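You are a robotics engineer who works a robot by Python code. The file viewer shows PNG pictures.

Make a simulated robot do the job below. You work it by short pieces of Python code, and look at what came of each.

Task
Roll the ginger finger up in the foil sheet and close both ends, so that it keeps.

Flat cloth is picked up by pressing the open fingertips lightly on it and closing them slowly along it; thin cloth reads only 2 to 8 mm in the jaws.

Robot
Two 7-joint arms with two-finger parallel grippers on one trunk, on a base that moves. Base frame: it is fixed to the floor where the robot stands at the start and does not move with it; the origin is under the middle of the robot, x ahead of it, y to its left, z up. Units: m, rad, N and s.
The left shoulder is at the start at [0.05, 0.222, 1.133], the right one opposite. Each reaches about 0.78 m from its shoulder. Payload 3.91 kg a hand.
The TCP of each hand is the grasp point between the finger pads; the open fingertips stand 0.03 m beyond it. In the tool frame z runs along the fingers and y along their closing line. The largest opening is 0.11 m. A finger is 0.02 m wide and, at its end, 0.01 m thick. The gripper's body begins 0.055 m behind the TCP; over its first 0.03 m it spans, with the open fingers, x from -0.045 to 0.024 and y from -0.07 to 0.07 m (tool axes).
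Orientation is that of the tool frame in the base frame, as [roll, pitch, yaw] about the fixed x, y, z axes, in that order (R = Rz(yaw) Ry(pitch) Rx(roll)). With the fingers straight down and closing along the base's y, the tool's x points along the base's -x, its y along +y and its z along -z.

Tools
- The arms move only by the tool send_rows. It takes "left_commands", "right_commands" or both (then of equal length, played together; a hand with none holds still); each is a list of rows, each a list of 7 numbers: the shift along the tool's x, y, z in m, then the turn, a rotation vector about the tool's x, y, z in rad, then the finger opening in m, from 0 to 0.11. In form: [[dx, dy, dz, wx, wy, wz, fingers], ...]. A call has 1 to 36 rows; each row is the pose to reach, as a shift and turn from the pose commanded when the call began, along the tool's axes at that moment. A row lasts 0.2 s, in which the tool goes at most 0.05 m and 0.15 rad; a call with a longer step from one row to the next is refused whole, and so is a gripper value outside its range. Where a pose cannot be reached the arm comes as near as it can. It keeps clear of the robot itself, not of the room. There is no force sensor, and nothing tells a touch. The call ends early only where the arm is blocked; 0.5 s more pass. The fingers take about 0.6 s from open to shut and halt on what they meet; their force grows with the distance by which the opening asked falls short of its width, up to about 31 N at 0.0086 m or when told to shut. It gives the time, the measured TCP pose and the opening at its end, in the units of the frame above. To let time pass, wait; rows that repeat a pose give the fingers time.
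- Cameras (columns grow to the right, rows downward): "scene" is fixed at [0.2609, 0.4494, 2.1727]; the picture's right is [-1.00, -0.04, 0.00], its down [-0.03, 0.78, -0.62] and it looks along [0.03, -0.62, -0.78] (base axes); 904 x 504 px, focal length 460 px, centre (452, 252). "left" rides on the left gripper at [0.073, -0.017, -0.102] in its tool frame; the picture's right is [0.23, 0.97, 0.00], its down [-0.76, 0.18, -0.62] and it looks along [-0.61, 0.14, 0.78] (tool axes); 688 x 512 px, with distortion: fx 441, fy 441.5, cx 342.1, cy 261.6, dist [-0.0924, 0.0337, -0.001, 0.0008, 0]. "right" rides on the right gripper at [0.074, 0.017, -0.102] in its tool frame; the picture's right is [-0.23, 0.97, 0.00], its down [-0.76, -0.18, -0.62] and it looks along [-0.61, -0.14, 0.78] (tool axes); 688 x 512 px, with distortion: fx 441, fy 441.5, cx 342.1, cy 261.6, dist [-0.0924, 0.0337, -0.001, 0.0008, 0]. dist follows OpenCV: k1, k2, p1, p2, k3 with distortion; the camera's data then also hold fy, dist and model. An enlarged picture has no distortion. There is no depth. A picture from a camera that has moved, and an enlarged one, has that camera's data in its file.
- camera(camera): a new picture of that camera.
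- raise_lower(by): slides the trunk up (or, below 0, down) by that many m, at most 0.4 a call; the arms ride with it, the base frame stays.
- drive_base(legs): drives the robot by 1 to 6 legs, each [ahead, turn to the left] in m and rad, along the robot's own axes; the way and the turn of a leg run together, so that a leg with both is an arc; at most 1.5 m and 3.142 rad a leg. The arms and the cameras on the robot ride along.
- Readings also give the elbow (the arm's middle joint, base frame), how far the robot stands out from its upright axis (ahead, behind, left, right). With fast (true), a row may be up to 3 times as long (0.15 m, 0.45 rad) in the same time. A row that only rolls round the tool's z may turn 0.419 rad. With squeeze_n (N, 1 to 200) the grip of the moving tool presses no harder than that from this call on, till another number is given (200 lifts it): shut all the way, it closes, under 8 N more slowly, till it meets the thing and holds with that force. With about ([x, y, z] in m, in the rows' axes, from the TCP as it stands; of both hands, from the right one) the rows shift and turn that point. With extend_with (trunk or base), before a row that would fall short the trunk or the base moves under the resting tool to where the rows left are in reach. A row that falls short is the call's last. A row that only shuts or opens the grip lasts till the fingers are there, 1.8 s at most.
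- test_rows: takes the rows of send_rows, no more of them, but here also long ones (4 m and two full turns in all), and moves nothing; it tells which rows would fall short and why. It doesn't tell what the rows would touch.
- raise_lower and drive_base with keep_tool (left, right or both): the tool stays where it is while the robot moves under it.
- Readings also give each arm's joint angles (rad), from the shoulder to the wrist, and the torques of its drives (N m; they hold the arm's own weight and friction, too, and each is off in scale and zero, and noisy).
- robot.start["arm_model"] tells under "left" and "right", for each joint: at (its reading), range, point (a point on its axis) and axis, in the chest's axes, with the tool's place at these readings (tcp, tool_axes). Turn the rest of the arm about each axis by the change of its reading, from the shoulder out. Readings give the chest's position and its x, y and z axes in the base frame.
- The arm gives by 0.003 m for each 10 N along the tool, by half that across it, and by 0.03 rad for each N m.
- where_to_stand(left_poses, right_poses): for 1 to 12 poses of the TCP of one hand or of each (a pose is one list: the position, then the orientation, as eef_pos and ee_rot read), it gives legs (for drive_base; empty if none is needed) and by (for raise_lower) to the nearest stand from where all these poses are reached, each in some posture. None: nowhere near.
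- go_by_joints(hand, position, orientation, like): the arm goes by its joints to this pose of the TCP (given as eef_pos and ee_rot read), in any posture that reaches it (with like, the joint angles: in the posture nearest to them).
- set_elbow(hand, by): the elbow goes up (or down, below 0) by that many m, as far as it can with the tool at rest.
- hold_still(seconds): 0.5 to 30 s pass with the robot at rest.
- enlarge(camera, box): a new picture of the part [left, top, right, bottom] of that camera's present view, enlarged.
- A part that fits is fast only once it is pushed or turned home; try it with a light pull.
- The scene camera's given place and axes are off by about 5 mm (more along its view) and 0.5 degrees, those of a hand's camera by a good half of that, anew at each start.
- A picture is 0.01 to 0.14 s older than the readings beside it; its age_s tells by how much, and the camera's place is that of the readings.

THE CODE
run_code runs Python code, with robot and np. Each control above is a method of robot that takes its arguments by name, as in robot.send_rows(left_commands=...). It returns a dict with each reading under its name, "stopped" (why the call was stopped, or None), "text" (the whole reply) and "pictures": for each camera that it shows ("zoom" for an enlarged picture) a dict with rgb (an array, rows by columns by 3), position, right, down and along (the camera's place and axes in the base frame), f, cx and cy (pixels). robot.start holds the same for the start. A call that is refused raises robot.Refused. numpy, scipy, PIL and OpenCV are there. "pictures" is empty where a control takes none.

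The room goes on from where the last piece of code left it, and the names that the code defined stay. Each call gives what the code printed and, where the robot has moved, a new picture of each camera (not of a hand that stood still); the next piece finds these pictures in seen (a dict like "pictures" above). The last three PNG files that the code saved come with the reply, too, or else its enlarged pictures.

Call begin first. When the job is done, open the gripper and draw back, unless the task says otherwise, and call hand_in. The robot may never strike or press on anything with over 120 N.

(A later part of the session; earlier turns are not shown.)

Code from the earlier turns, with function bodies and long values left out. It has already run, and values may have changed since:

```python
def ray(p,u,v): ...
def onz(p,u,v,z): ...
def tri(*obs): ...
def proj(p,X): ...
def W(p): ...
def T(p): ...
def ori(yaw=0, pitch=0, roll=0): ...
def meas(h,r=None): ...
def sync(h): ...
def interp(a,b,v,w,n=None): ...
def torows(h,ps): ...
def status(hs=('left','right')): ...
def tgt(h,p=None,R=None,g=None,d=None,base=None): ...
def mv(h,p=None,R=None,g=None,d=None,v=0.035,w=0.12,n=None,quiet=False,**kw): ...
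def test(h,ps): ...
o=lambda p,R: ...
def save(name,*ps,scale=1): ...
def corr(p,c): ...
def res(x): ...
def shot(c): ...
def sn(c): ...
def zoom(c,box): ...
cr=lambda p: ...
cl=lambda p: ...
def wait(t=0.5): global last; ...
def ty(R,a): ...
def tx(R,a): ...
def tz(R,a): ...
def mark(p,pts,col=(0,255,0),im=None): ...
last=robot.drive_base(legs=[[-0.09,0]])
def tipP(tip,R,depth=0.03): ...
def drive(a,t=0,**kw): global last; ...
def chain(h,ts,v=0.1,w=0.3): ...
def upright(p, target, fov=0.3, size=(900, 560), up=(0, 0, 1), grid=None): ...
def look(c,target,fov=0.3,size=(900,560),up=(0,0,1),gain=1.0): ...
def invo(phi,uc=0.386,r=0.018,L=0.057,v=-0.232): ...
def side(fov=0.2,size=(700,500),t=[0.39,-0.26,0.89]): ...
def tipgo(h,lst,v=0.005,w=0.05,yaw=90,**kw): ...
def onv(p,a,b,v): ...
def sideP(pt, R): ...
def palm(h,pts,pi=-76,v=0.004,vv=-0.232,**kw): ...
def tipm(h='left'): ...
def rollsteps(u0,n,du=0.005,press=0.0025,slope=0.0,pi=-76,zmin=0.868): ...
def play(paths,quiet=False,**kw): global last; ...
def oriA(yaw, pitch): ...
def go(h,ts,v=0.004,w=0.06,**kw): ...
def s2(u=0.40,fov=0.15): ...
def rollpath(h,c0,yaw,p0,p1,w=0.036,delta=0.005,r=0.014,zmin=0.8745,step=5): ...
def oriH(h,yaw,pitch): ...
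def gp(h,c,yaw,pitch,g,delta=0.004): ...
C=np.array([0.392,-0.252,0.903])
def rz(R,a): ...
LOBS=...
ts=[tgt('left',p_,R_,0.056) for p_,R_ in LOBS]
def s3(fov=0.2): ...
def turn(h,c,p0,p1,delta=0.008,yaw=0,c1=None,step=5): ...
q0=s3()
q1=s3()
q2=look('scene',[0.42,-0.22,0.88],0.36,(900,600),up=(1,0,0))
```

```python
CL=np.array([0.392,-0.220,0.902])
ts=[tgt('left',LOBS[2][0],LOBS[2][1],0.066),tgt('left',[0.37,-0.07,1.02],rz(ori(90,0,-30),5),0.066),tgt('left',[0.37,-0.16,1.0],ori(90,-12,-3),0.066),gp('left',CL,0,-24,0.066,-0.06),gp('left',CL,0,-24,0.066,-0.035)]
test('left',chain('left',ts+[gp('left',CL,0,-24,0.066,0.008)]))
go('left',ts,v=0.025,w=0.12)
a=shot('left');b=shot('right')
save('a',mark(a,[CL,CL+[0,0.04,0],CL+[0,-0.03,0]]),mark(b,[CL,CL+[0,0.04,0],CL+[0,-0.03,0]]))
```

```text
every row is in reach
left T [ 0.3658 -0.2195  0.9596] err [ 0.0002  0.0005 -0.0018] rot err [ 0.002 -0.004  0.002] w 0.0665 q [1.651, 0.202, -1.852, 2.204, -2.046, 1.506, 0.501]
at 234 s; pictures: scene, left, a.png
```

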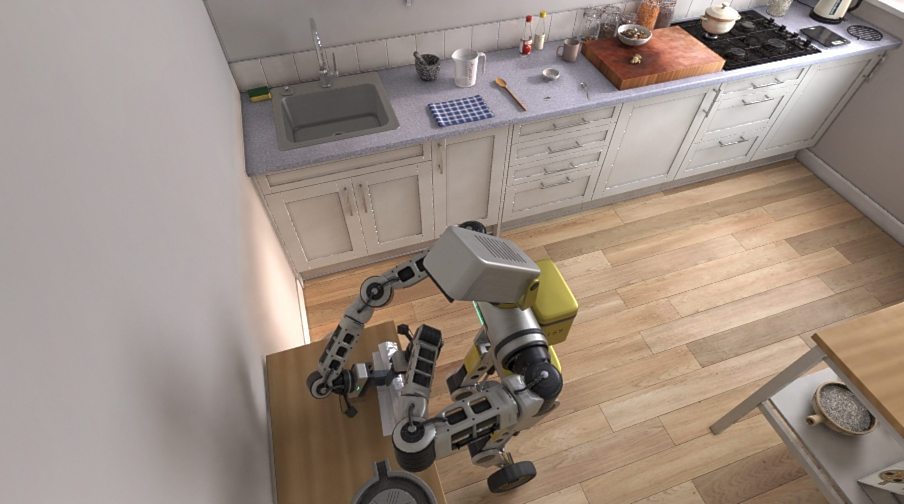

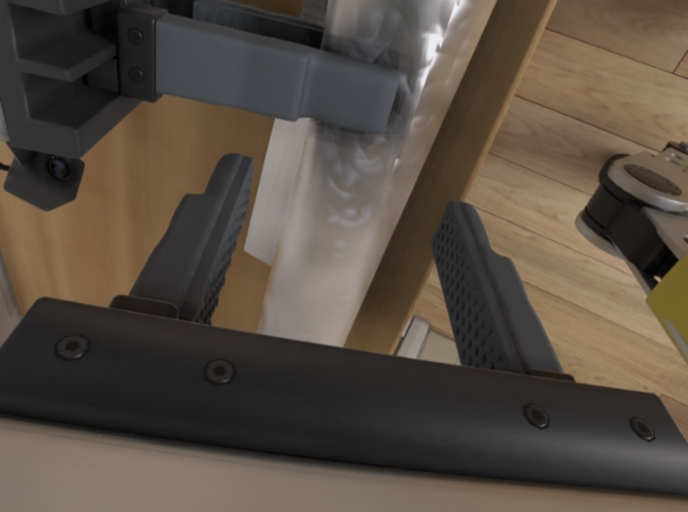

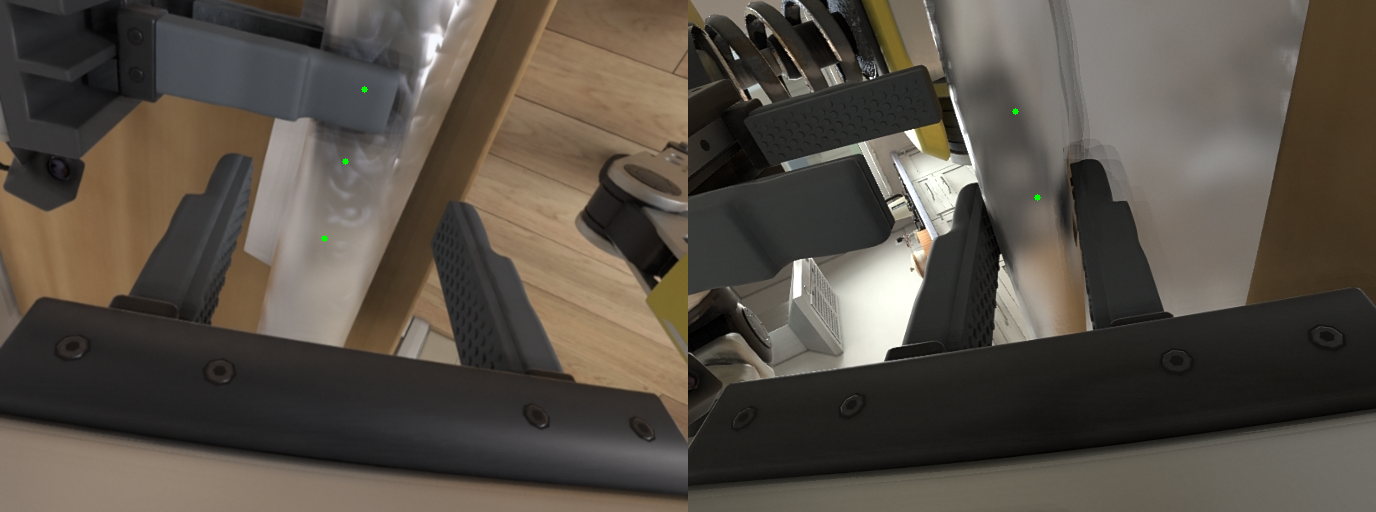

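```python
def take(h,c,pitch,g=0.06,delta=0.008,yaw=0,sq=12):
    go(h,[gp(h,c,yaw,pitch,g,-0.03),gp(h,c,yaw,pitch,g,delta)],v=0.005,quiet=True)
    mv(h,g=0.04,n=4,squeeze_n=sq,quiet=True)
    mv(h,g=0.0,n=1,quiet=True)
    mv(h,n=3)
def letgo(h,c,p0,w,delta=0.008):
    s=1 if h=='left' else -1;c=np.array(c,float)
    mv(h,g=w+0.002,n=1,quiet=True)
    mv(h,g=w+0.018,n=4,quiet=True)
    go(h,[gp(h,c+[0.012,s*0.005,0.006],0,p0-8,w+0.02,delta),gp(h,c+[0.033,s*0.012,0.019],0,45,0.06,delta),gp(h,c+[0.058,s*0.035,0.058],0,30,0.066,delta)],v=0.006,w=0.06)
take('left',CL,-24)
a=shot('left')
assert 0.03<last['left_width']<0.042
letgo('right',C,66,0.027)
save('a',a,shot('left'))
```

```text
left T [ 0.3823 -0.2205  0.9235] err [-0.0007 -0.0005  0.0014] rot err [ 0.003  0.003 -0.003] w 0.0352 q [1.585, 0.206, -1.927, 2.121, -2.138, 1.435, 0.456]
right T [ 0.4589 -0.2862  0.9796] err [-0.0021  0.0008 -0.0005] rot err [-0.003 -0.     0.002] w 0.0656 q [1.773, 0.223, -2.082, 1.288, -0.815, 1.529, -0.719]
at 246 s; pictures: scene, right, left, a.png
```

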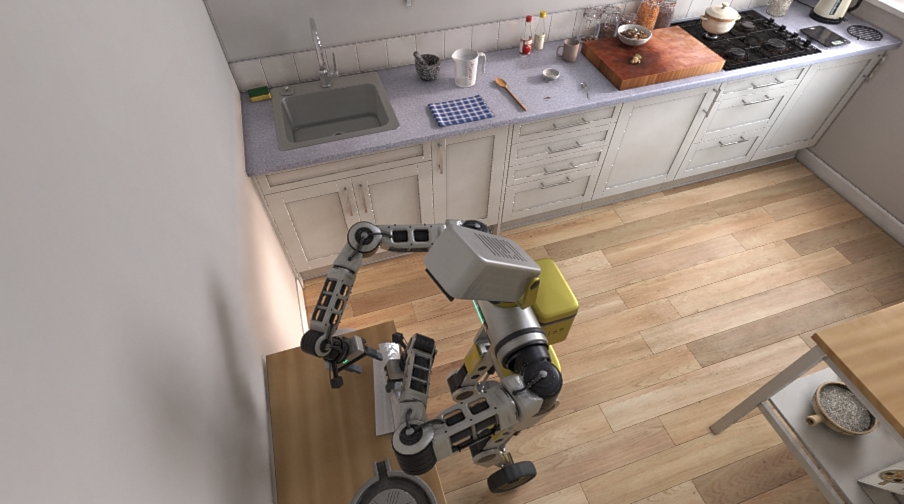

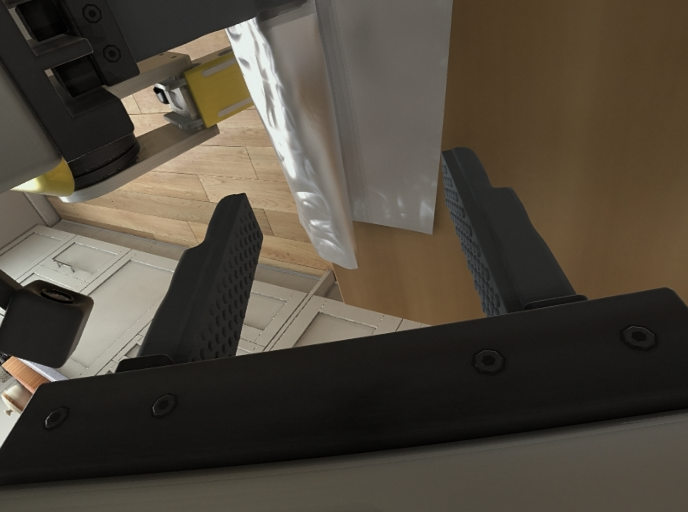

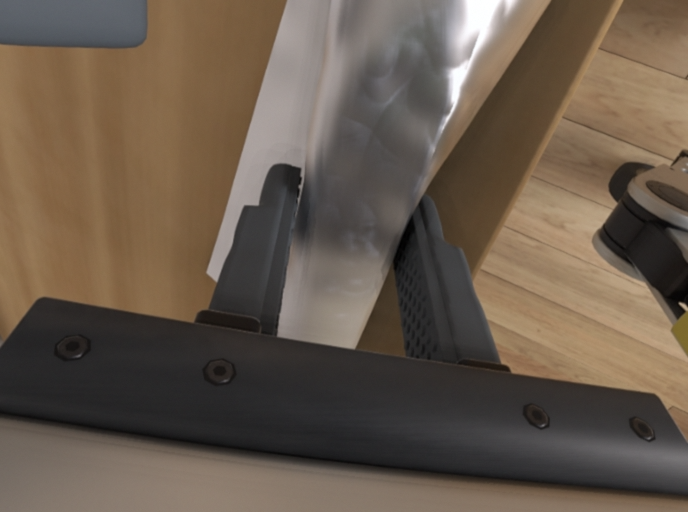

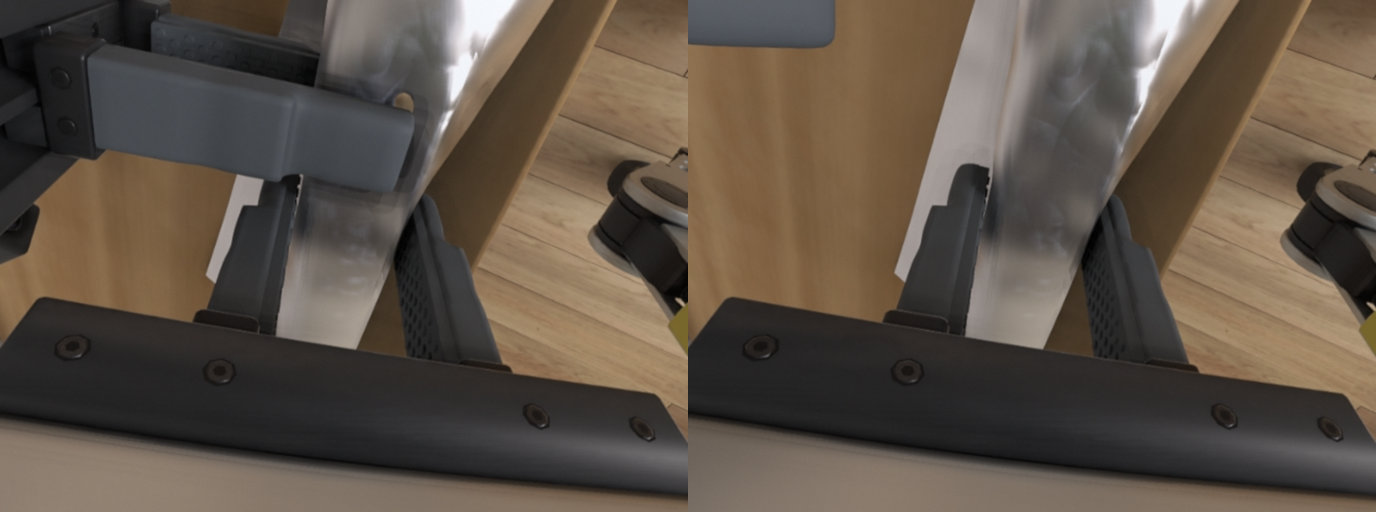

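```python
ROBS=[([0.44,-0.40,1.01],ori(-90,10,20)),([0.41,-0.51,0.98],ori(-90,0,65)),([0.40,-0.53,0.92],ori(-90,0,92)),([0.40,-0.52,0.87],ori(-90,0,104))]
def robs(): go('right',[tgt('right',p_,R_,0.11) for p_,R_ in ROBS],v=0.025,w=0.12)
robs()
def s2(u=0.40,fov=0.15,z=0.89): return side(fov,(700,520),[u,-0.30,z])
q0=s2()
go('left',turn('left',CL,-24,20),v=0.006,w=0.09)
q1=s2()
save('a',q0,q1)
```

```text
right T [ 0.4005 -0.5205  0.8714] err [ 0.0005 -0.0005  0.0014] rot err [ 0.    -0.005  0.   ] w 0.1098 q [0.89, 0.887, -1.991, 0.852, 0.394, 1.855, -2.545]
left T [ 0.401  -0.2202  0.9244] err [ 0.0015 -0.0002  0.0017] rot err [-0.002 -0.002 -0.003] w 0.0343 q [1.447, 0.243, -1.721, 1.567, -1.353, 1.477, -0.271]
at 254 s; pictures: scene, right, left, a.png
```

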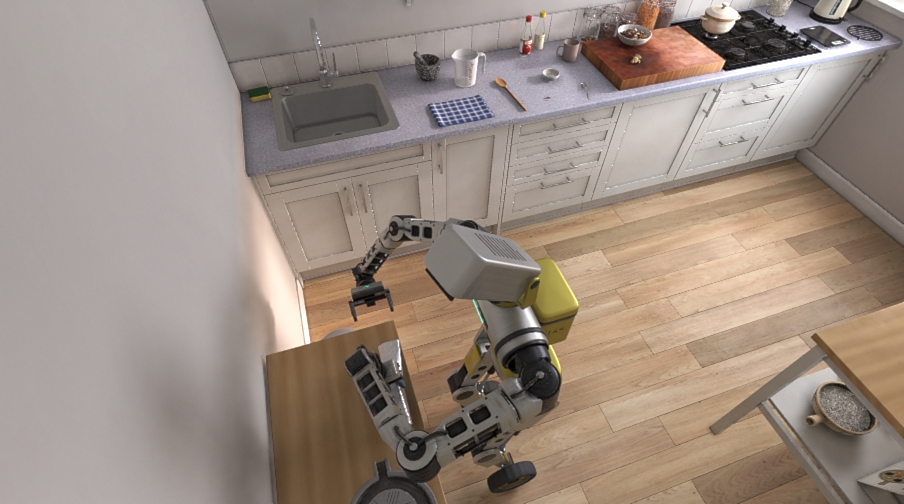

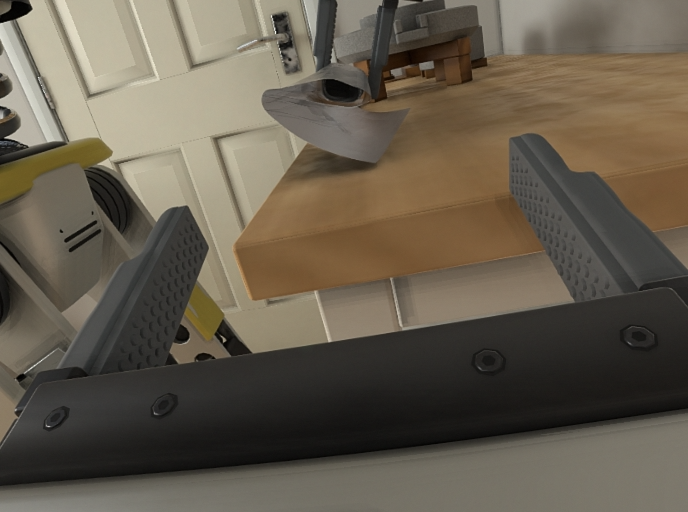

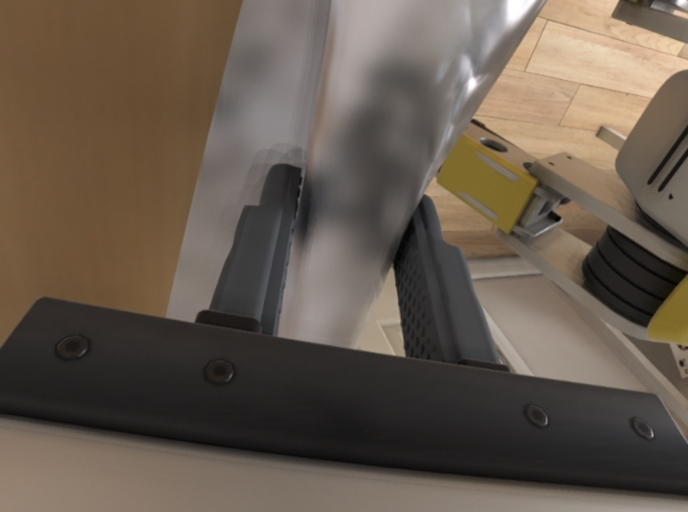

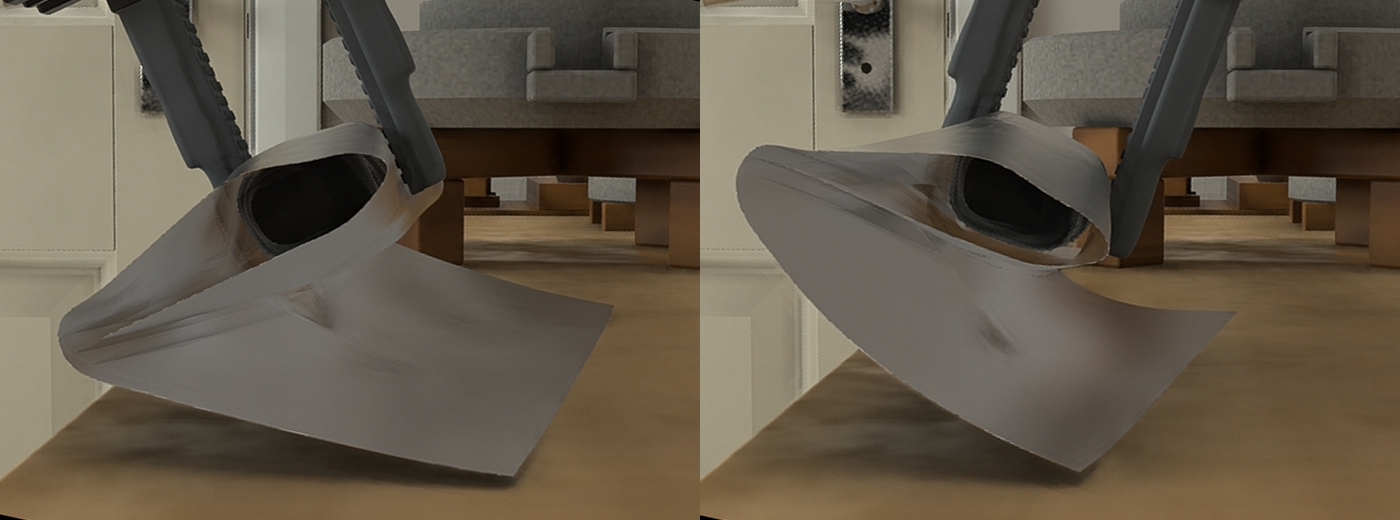

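```python
go('left',turn('left',CL,20,42),v=0.006,w=0.09)
q0=s2(z=0.90,fov=0.17)
go('left',turn('left',CL,42,62),v=0.006,w=0.09)
q1=s2(z=0.90,fov=0.17)
save('a',q0,mark(q1,[[0.392,-0.253,0.902]]))
```

```text
left T [ 0.4078 -0.2221  0.9177] err [ 0.0011 -0.0021 -0.0006] rot err [ 0.     0.004 -0.003] w 0.0343 q [1.335, 0.117, -1.674, 1.147, -1.096, 1.731, -0.525]
left T [ 0.4126 -0.2194  0.9113] err [ 0.0011  0.0006 -0.001 ] rot err [-0.002 -0.007  0.003] w 0.034 q [1.265, -0.091, -1.792, 0.632, -0.855, 2.009, -0.764]
at 257 s; pictures: scene, left, a.png
```

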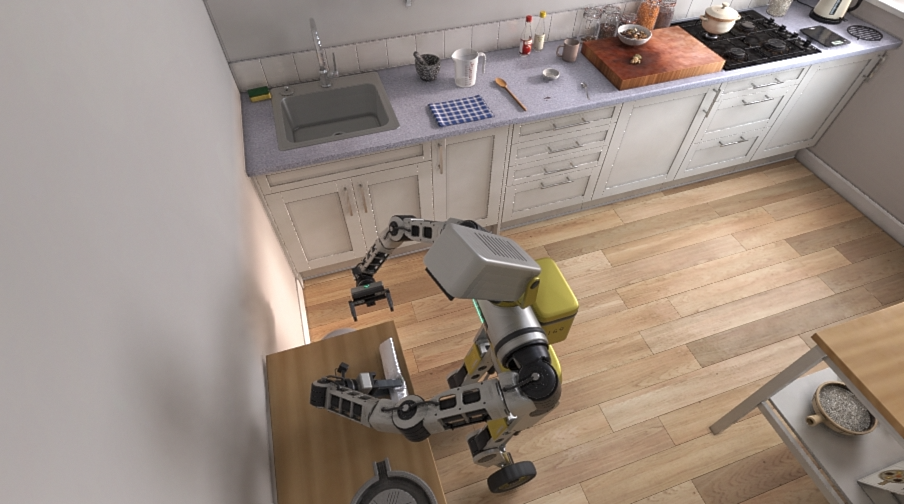

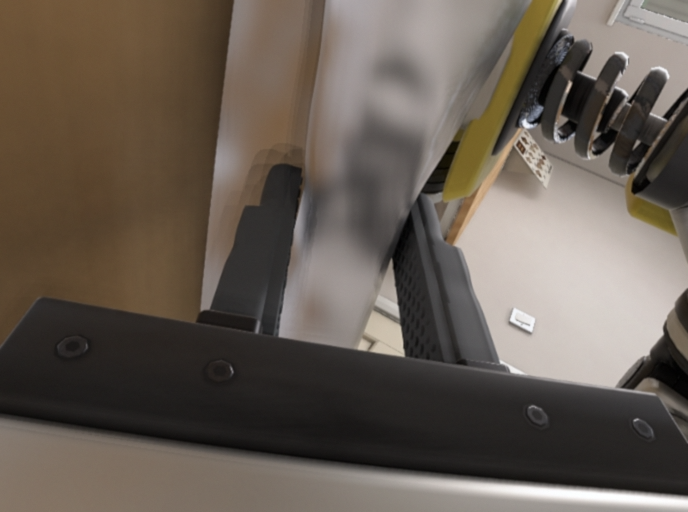

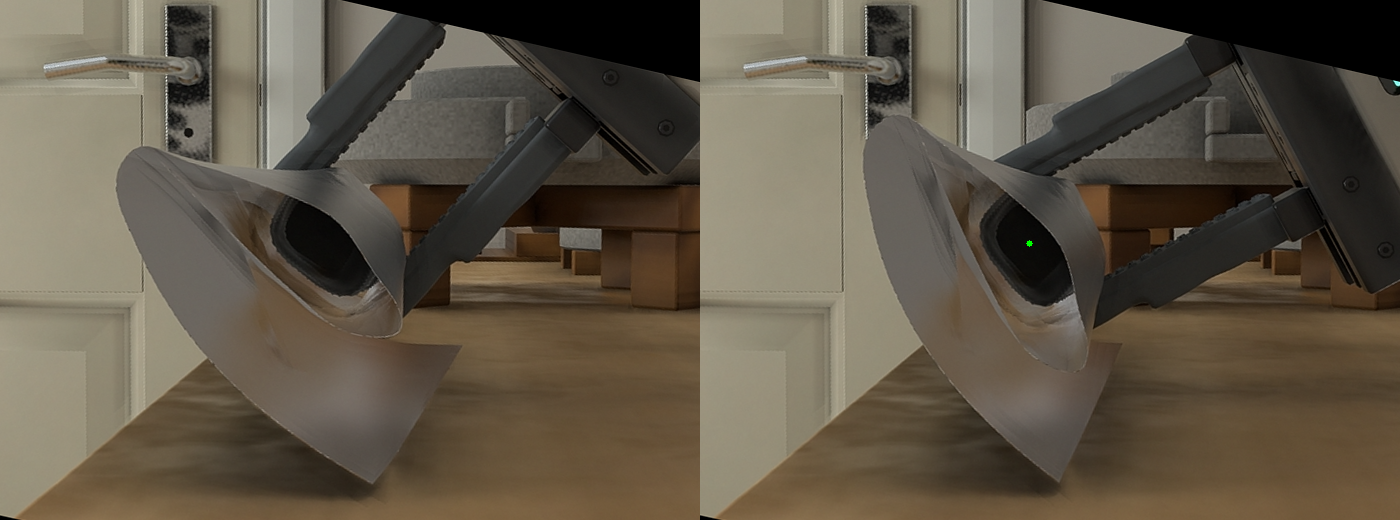

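```python
C=np.array([0.392,-0.251,0.902])
def rapproach(c,pitch,g):
    ts=[tgt('right',ROBS[2][0],ROBS[2][1],g),tgt('right',[0.40,-0.51,0.99],ori(-90,0,65),g),tgt('right',[0.39,-0.39,1.02],ori(-90,0,20),g),tgt('right',[0.36,-0.31,1.01],ori(-90,-15,3),g),gp('right',c,0,pitch,g,-0.07),gp('right',c,0,pitch,g,-0.04)]
    test('right',chain('right',ts+[gp('right',c,0,pitch,g,0.008)]))
    return ts
ts=rapproach(C,-30,0.078)
```

```text
every row is in reach
at 257 s; pictures: scene
```

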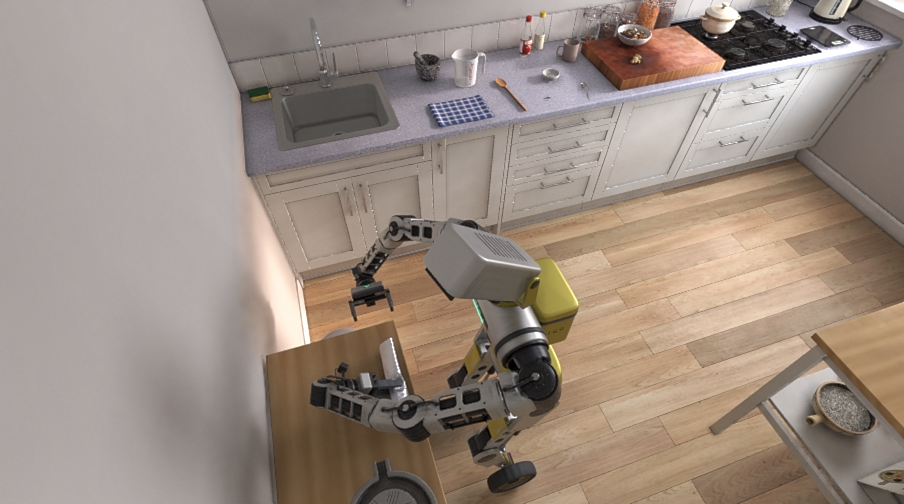

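```python
go('right',ts,v=0.025,w=0.12)
a=shot('right')
save('a',mark(a,[C,C+[0,0.033,0],C+[0,-0.025,0]]))
```

```text
right T [ 0.3556 -0.2535  0.9625] err [-0.0014 -0.0025 -0.0001] rot err [ 0.    -0.001  0.001] w 0.0778 q [1.92, 0.124, -2.101, 2.342, -2.096, 1.314, 0.757]
at 262 s; pictures: scene, right, a.png
```

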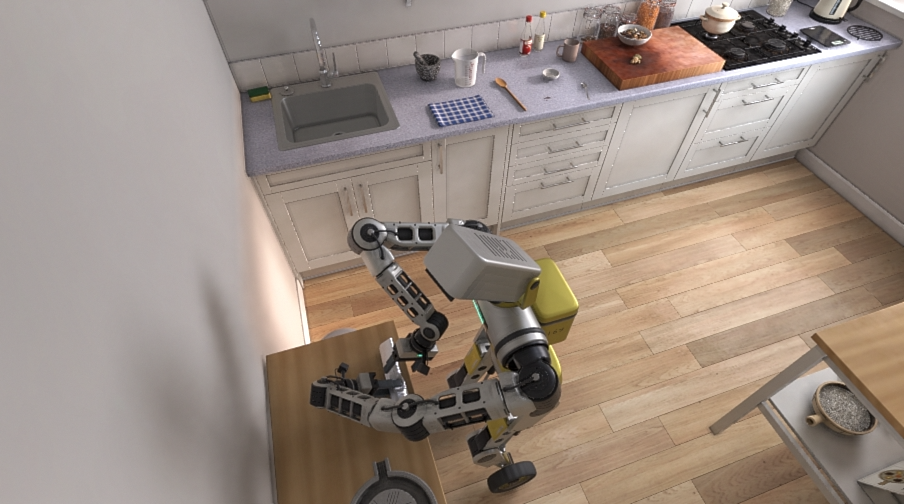

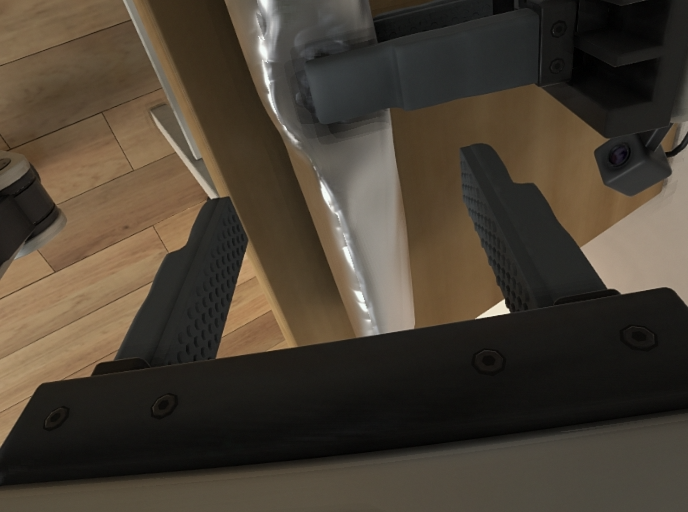

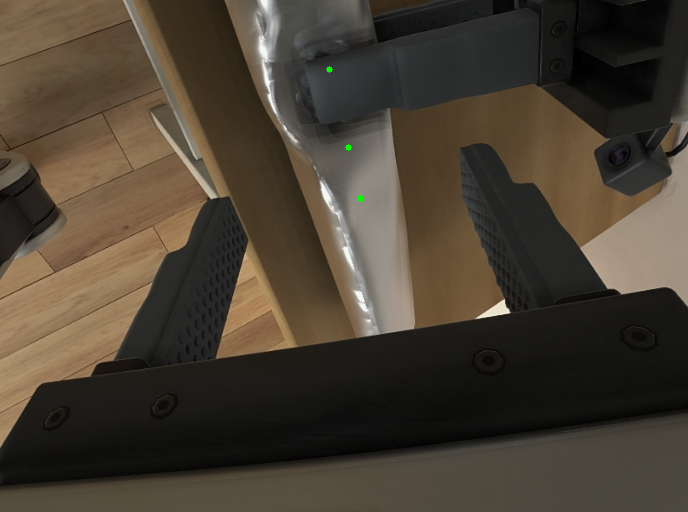

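```python
go('right',[gp('right',C,0,-30,0.074,-0.03),gp('right',C,0,-30,0.072,0.009)],v=0.005,quiet=True)
a=shot('right')
mv('right',g=0.04,n=7,squeeze_n=12,quiet=True)
mv('right',g=0.0,n=1,quiet=True)
mv('right',n=3)
b=shot('right')
assert 0.024<last['right_width']<0.04
letgo('left',CL,62,0.034)
save('a',a,b)
```

```text
right T [ 0.3807 -0.2521  0.9205] err [-0.0008 -0.0011  0.0003] rot err [ 0.004 -0.007  0.   ] w 0.0298 q [1.819, 0.12, -2.204, 2.232, -2.236, 1.26, 0.738]
left T [ 0.462  -0.1853  0.9798] err [ 0.001  -0.0003  0.0007] rot err [-0.001 -0.003 -0.003] w 0.0657 q [1.595, 0.211, -1.791, 1.222, -1.038, 1.665, -0.592]
at 275 s; pictures: scene, right, left, a.png
```

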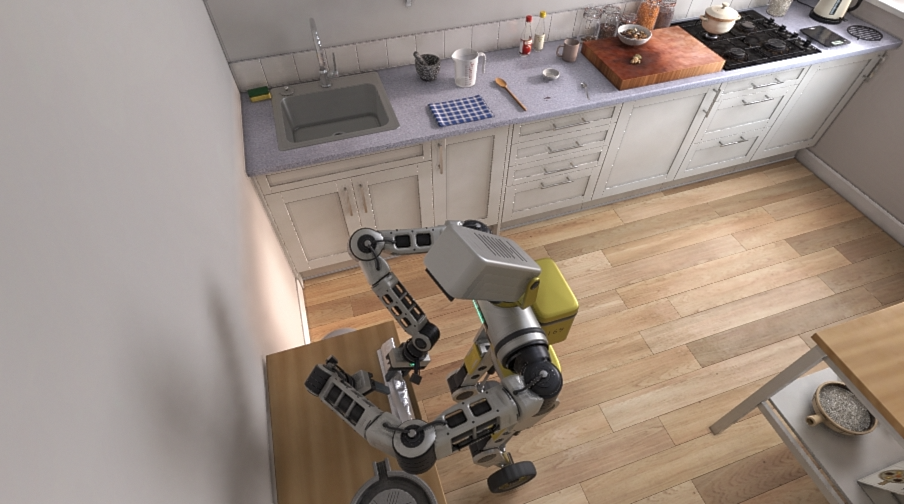

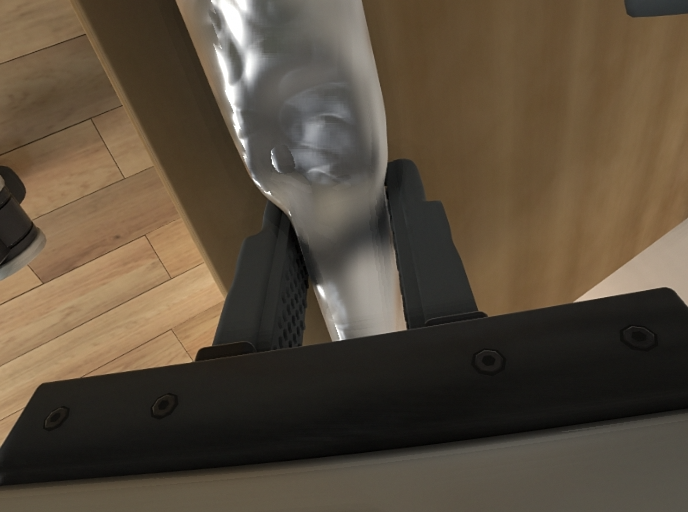

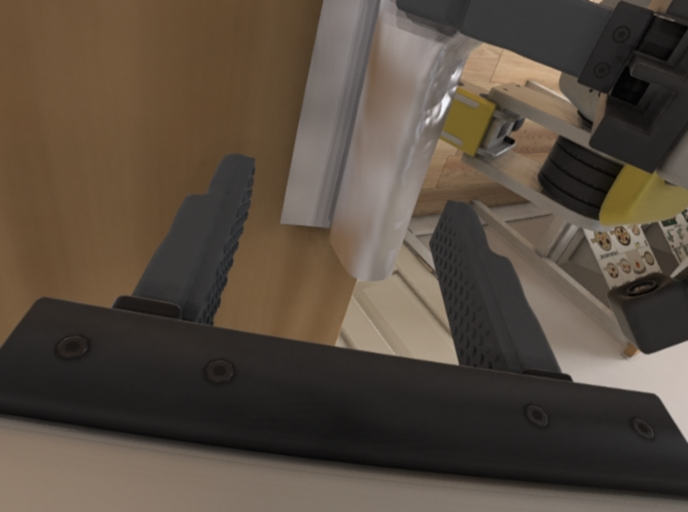

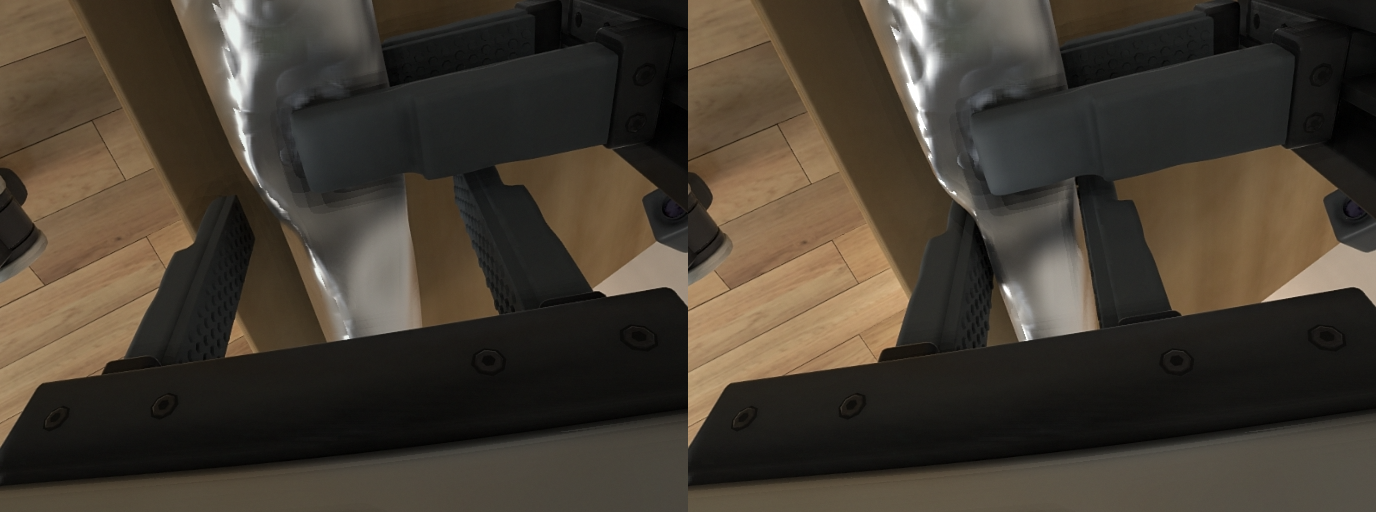

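```python
def lobs():
    go('left',[tgt('left',p_,R_,0.11) for p_,R_ in LOBS[:3]]+[tgt('left',[0.305,-0.045,0.935],rz(ori(90,0,-85),20),0.11)],v=0.025,w=0.12)
lobs()
q0=s3()
C2=np.array([0.392,-0.251,0.887])
go('right',turn('right',C,-30,-15,0.009,c1=C2),v=0.003,w=0.05)
q1=s3()
save('a',q0,q1)
```

```text
left T [ 0.3065 -0.0463  0.9367] err [ 0.0015 -0.0013  0.0017] rot err [-0.004 -0.004 -0.003] w 0.11 q [1.318, 1.454, -2.377, 2.159, 0.536, 0.716, -2.979]
right T [ 0.3843 -0.2506  0.9067] err [-0.0023  0.0004 -0.0006] rot err [-0.001 -0.001  0.003] w 0.0275 q [1.805, 0.202, -2.159, 2.093, -1.923, 1.079, 0.408]
at 281 s; pictures: scene, right, left, a.png
```

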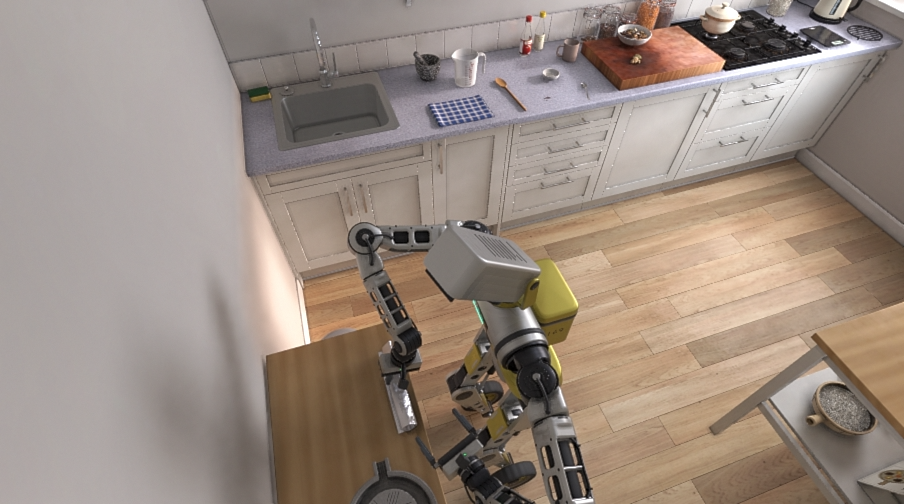

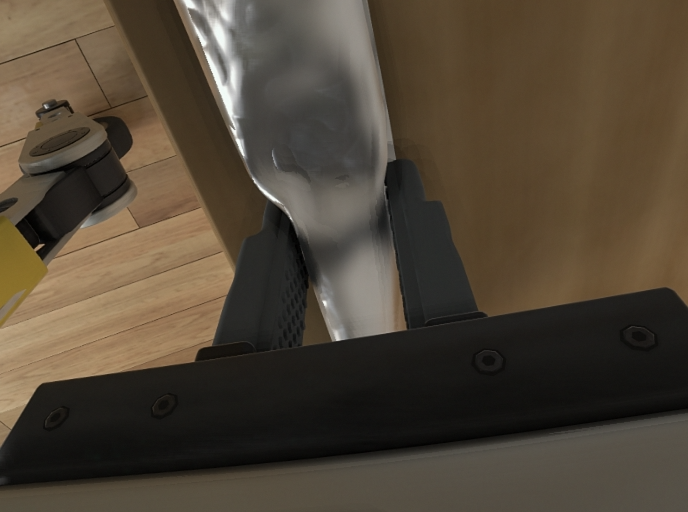

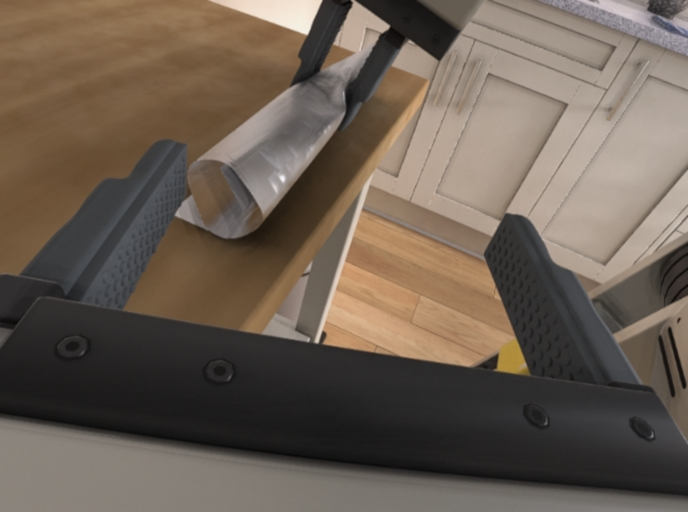

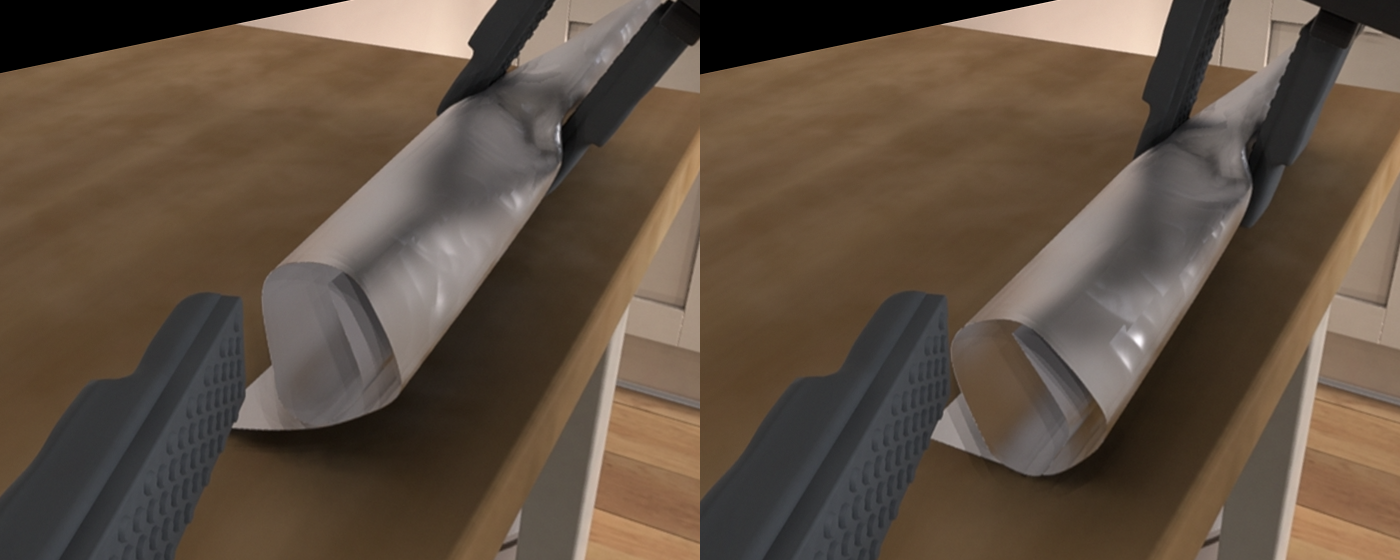

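```python
C3=np.array([0.399,-0.251,0.885])
go('right',turn('right',C2,-15,10,0.009,c1=C3),v=0.004,w=0.07)
q0=s3()
C4=np.array([0.407,-0.251,0.885])
go('right',turn('right',C3,10,35,0.009,c1=C4),v=0.004,w=0.07)
q1=s3()
save('a',q0,q1)
q2=look('scene',[0.42,-0.22,0.88],0.36,(900,600),up=(1,0,0));save('b',q2)
```

```text
right T [ 0.4017 -0.2501  0.9056] err [-0.001   0.0009 -0.0001] rot err [-0.002 -0.002  0.002] w 0.0274 q [1.698, 0.26, -2.047, 1.745, -1.33, 1.147, -0.215]
right T [ 0.4184 -0.2509  0.9036] err [-0.0007  0.0001  0.0014] rot err [ 0.001 -0.003  0.002] w 0.0274 q [1.513, 0.176, -1.948, 1.276, -0.976, 1.506, -0.606]
at 285 s; pictures: scene, right, a.png, b.png
```

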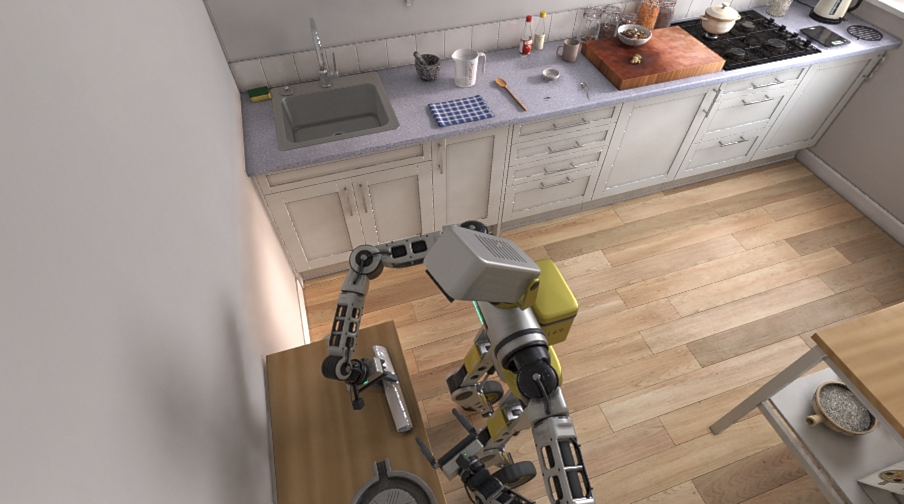

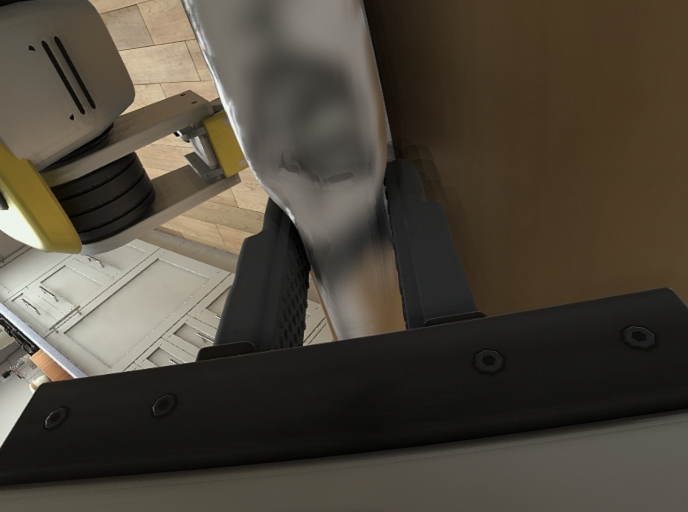

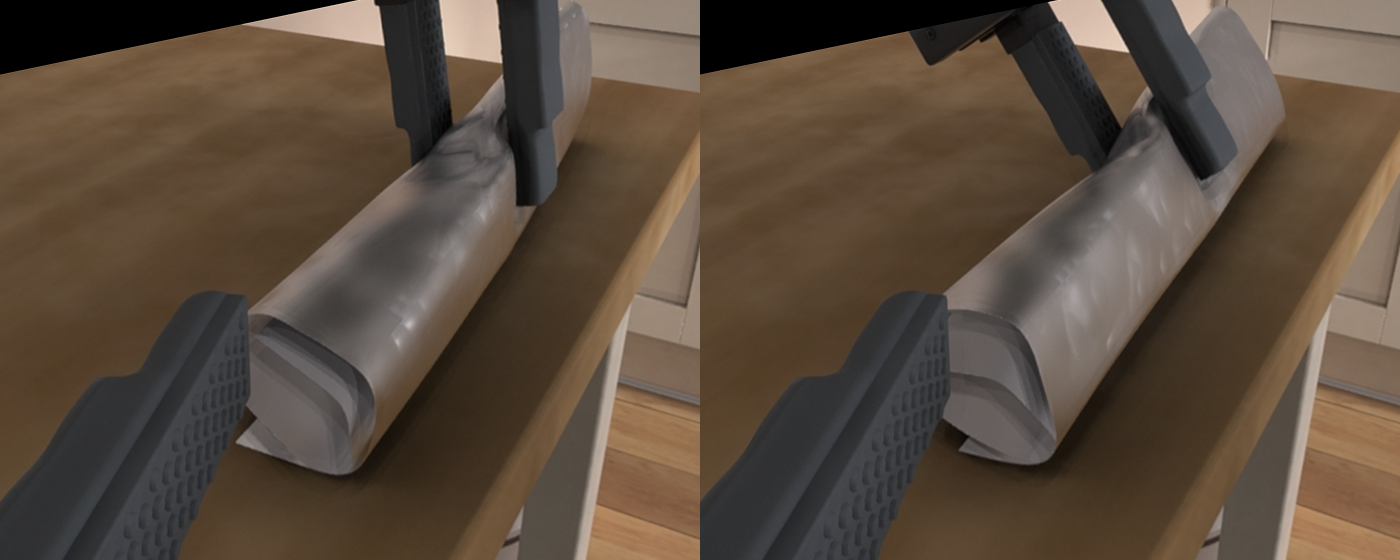

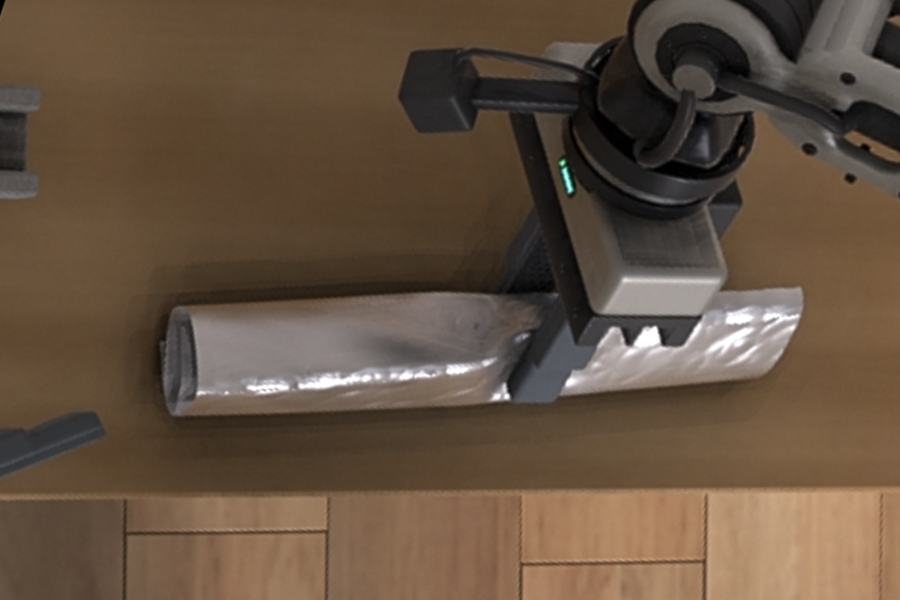

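```python
C5=np.array([0.405,-0.251,0.888])
go('right',turn('right',C4,35,48,0.009,c1=C5),v=0.003,w=0.06)
C=np.array([0.395,-0.251,0.902])
go('right',turn('right',C5,48,63,0.009,c1=C),v=0.003,w=0.05)
q1=s3()
q2=look('scene',[0.42,-0.22,0.88],0.36,(800,560),up=(1,0,0));save('a',q1,q2)
```

```text
right T [ 0.4176 -0.2514  0.9036] err [-0.003  -0.0004  0.0015] rot err [-0.001 -0.002  0.   ] w 0.0274 q [1.421, 0.089, -1.925, 1.011, -0.859, 1.728, -0.723]
right T [ 0.4131 -0.25    0.9136] err [-0.0006  0.001   0.0021] rot err [-0.003 -0.001 -0.002] w 0.0274 q [1.321, -0.021, -1.904, 0.726, -0.749, 1.995, -0.791]
at 289 s; pictures: scene, right, a.png
```

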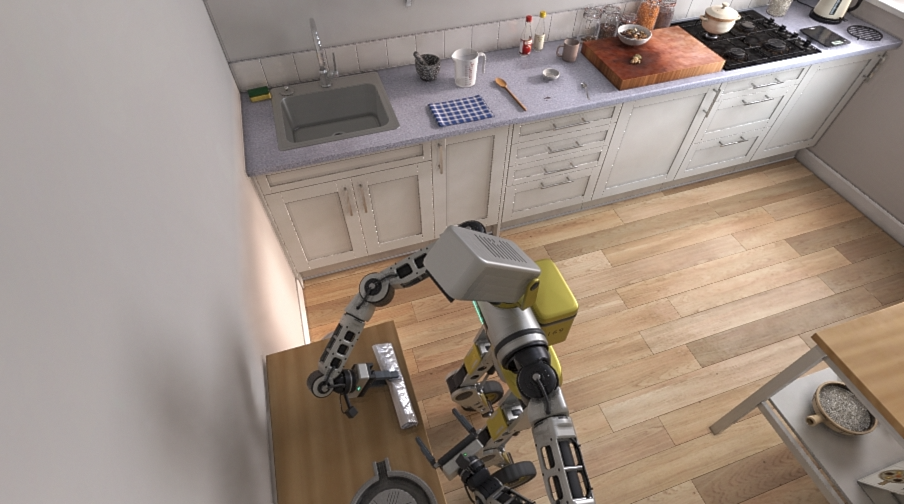

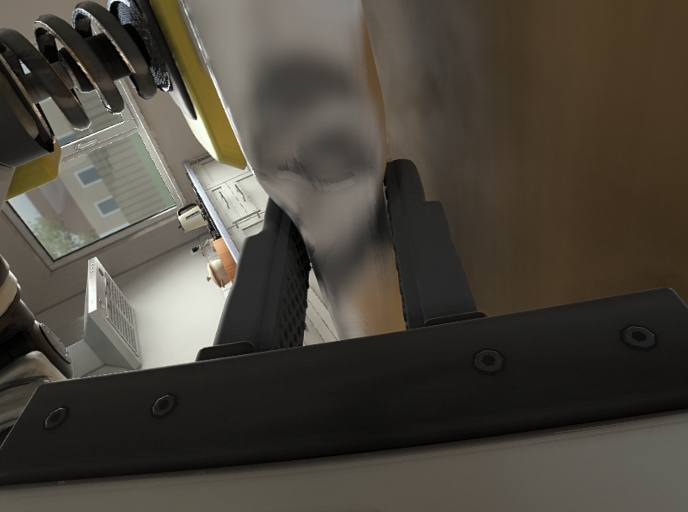

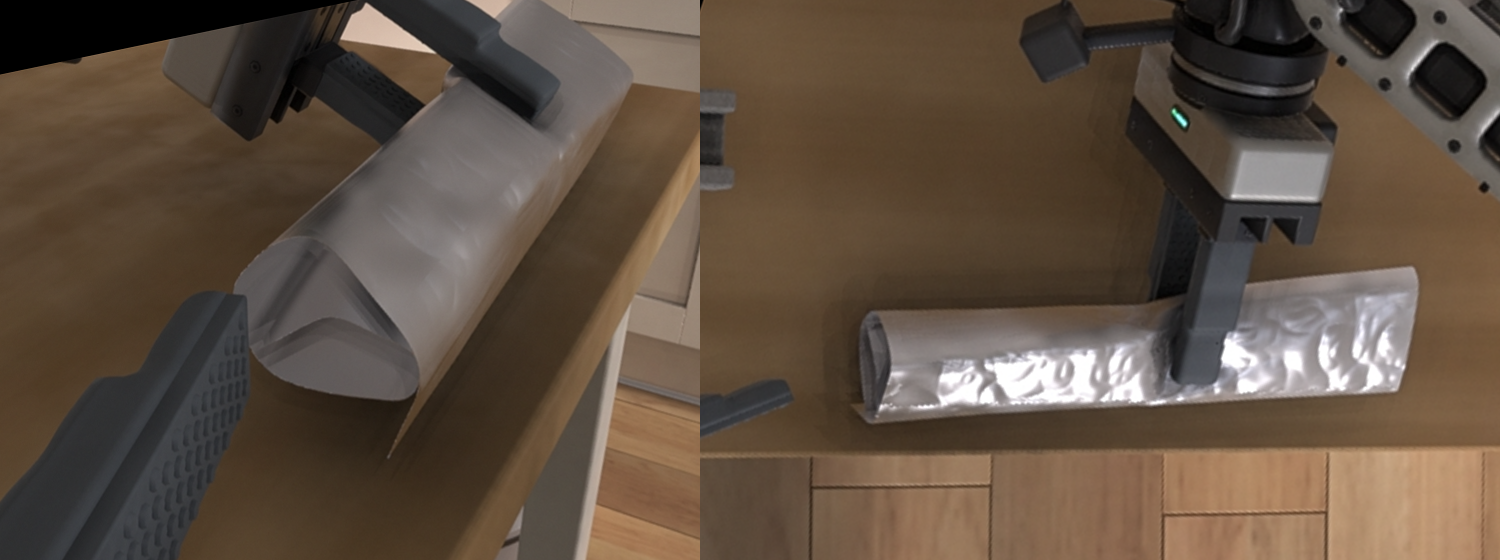

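```python
CL=np.array([0.393,-0.219,0.902])
def lapproach(c,pitch,g):
    ts=[tgt('left',LOBS[2][0],LOBS[2][1],g),tgt('left',[0.37,-0.07,1.02],rz(ori(90,0,-30),5),g),tgt('left',[0.37,-0.16,1.0],ori(90,-12,-3),g),gp('left',c,0,pitch,g,-0.06),gp('left',c,0,pitch,g,-0.038)]
    test('left',chain('left',ts+[gp('left',c,0,pitch,g,0.008)]))
    return ts
go('left',lapproach(CL,-27,0.07),v=0.025,w=0.12)
a=shot('left');b=shot('right')
save('a',mark(a,[CL,CL+[0,0.04,0],CL+[0,-0.03,0]]),mark(b,[CL,CL+[0,0.04,0],CL+[0,-0.03,0]]))
```

```text
every row is in reach
left T [ 0.3649 -0.2197  0.9649] err [ 0.0028 -0.0007  0.0023] rot err [-0.003 -0.003 -0.   ] w 0.0702 q [1.642, 0.195, -1.836, 2.231, -2.091, 1.557, 0.527]
at 293 s; pictures: scene, left, a.png
```

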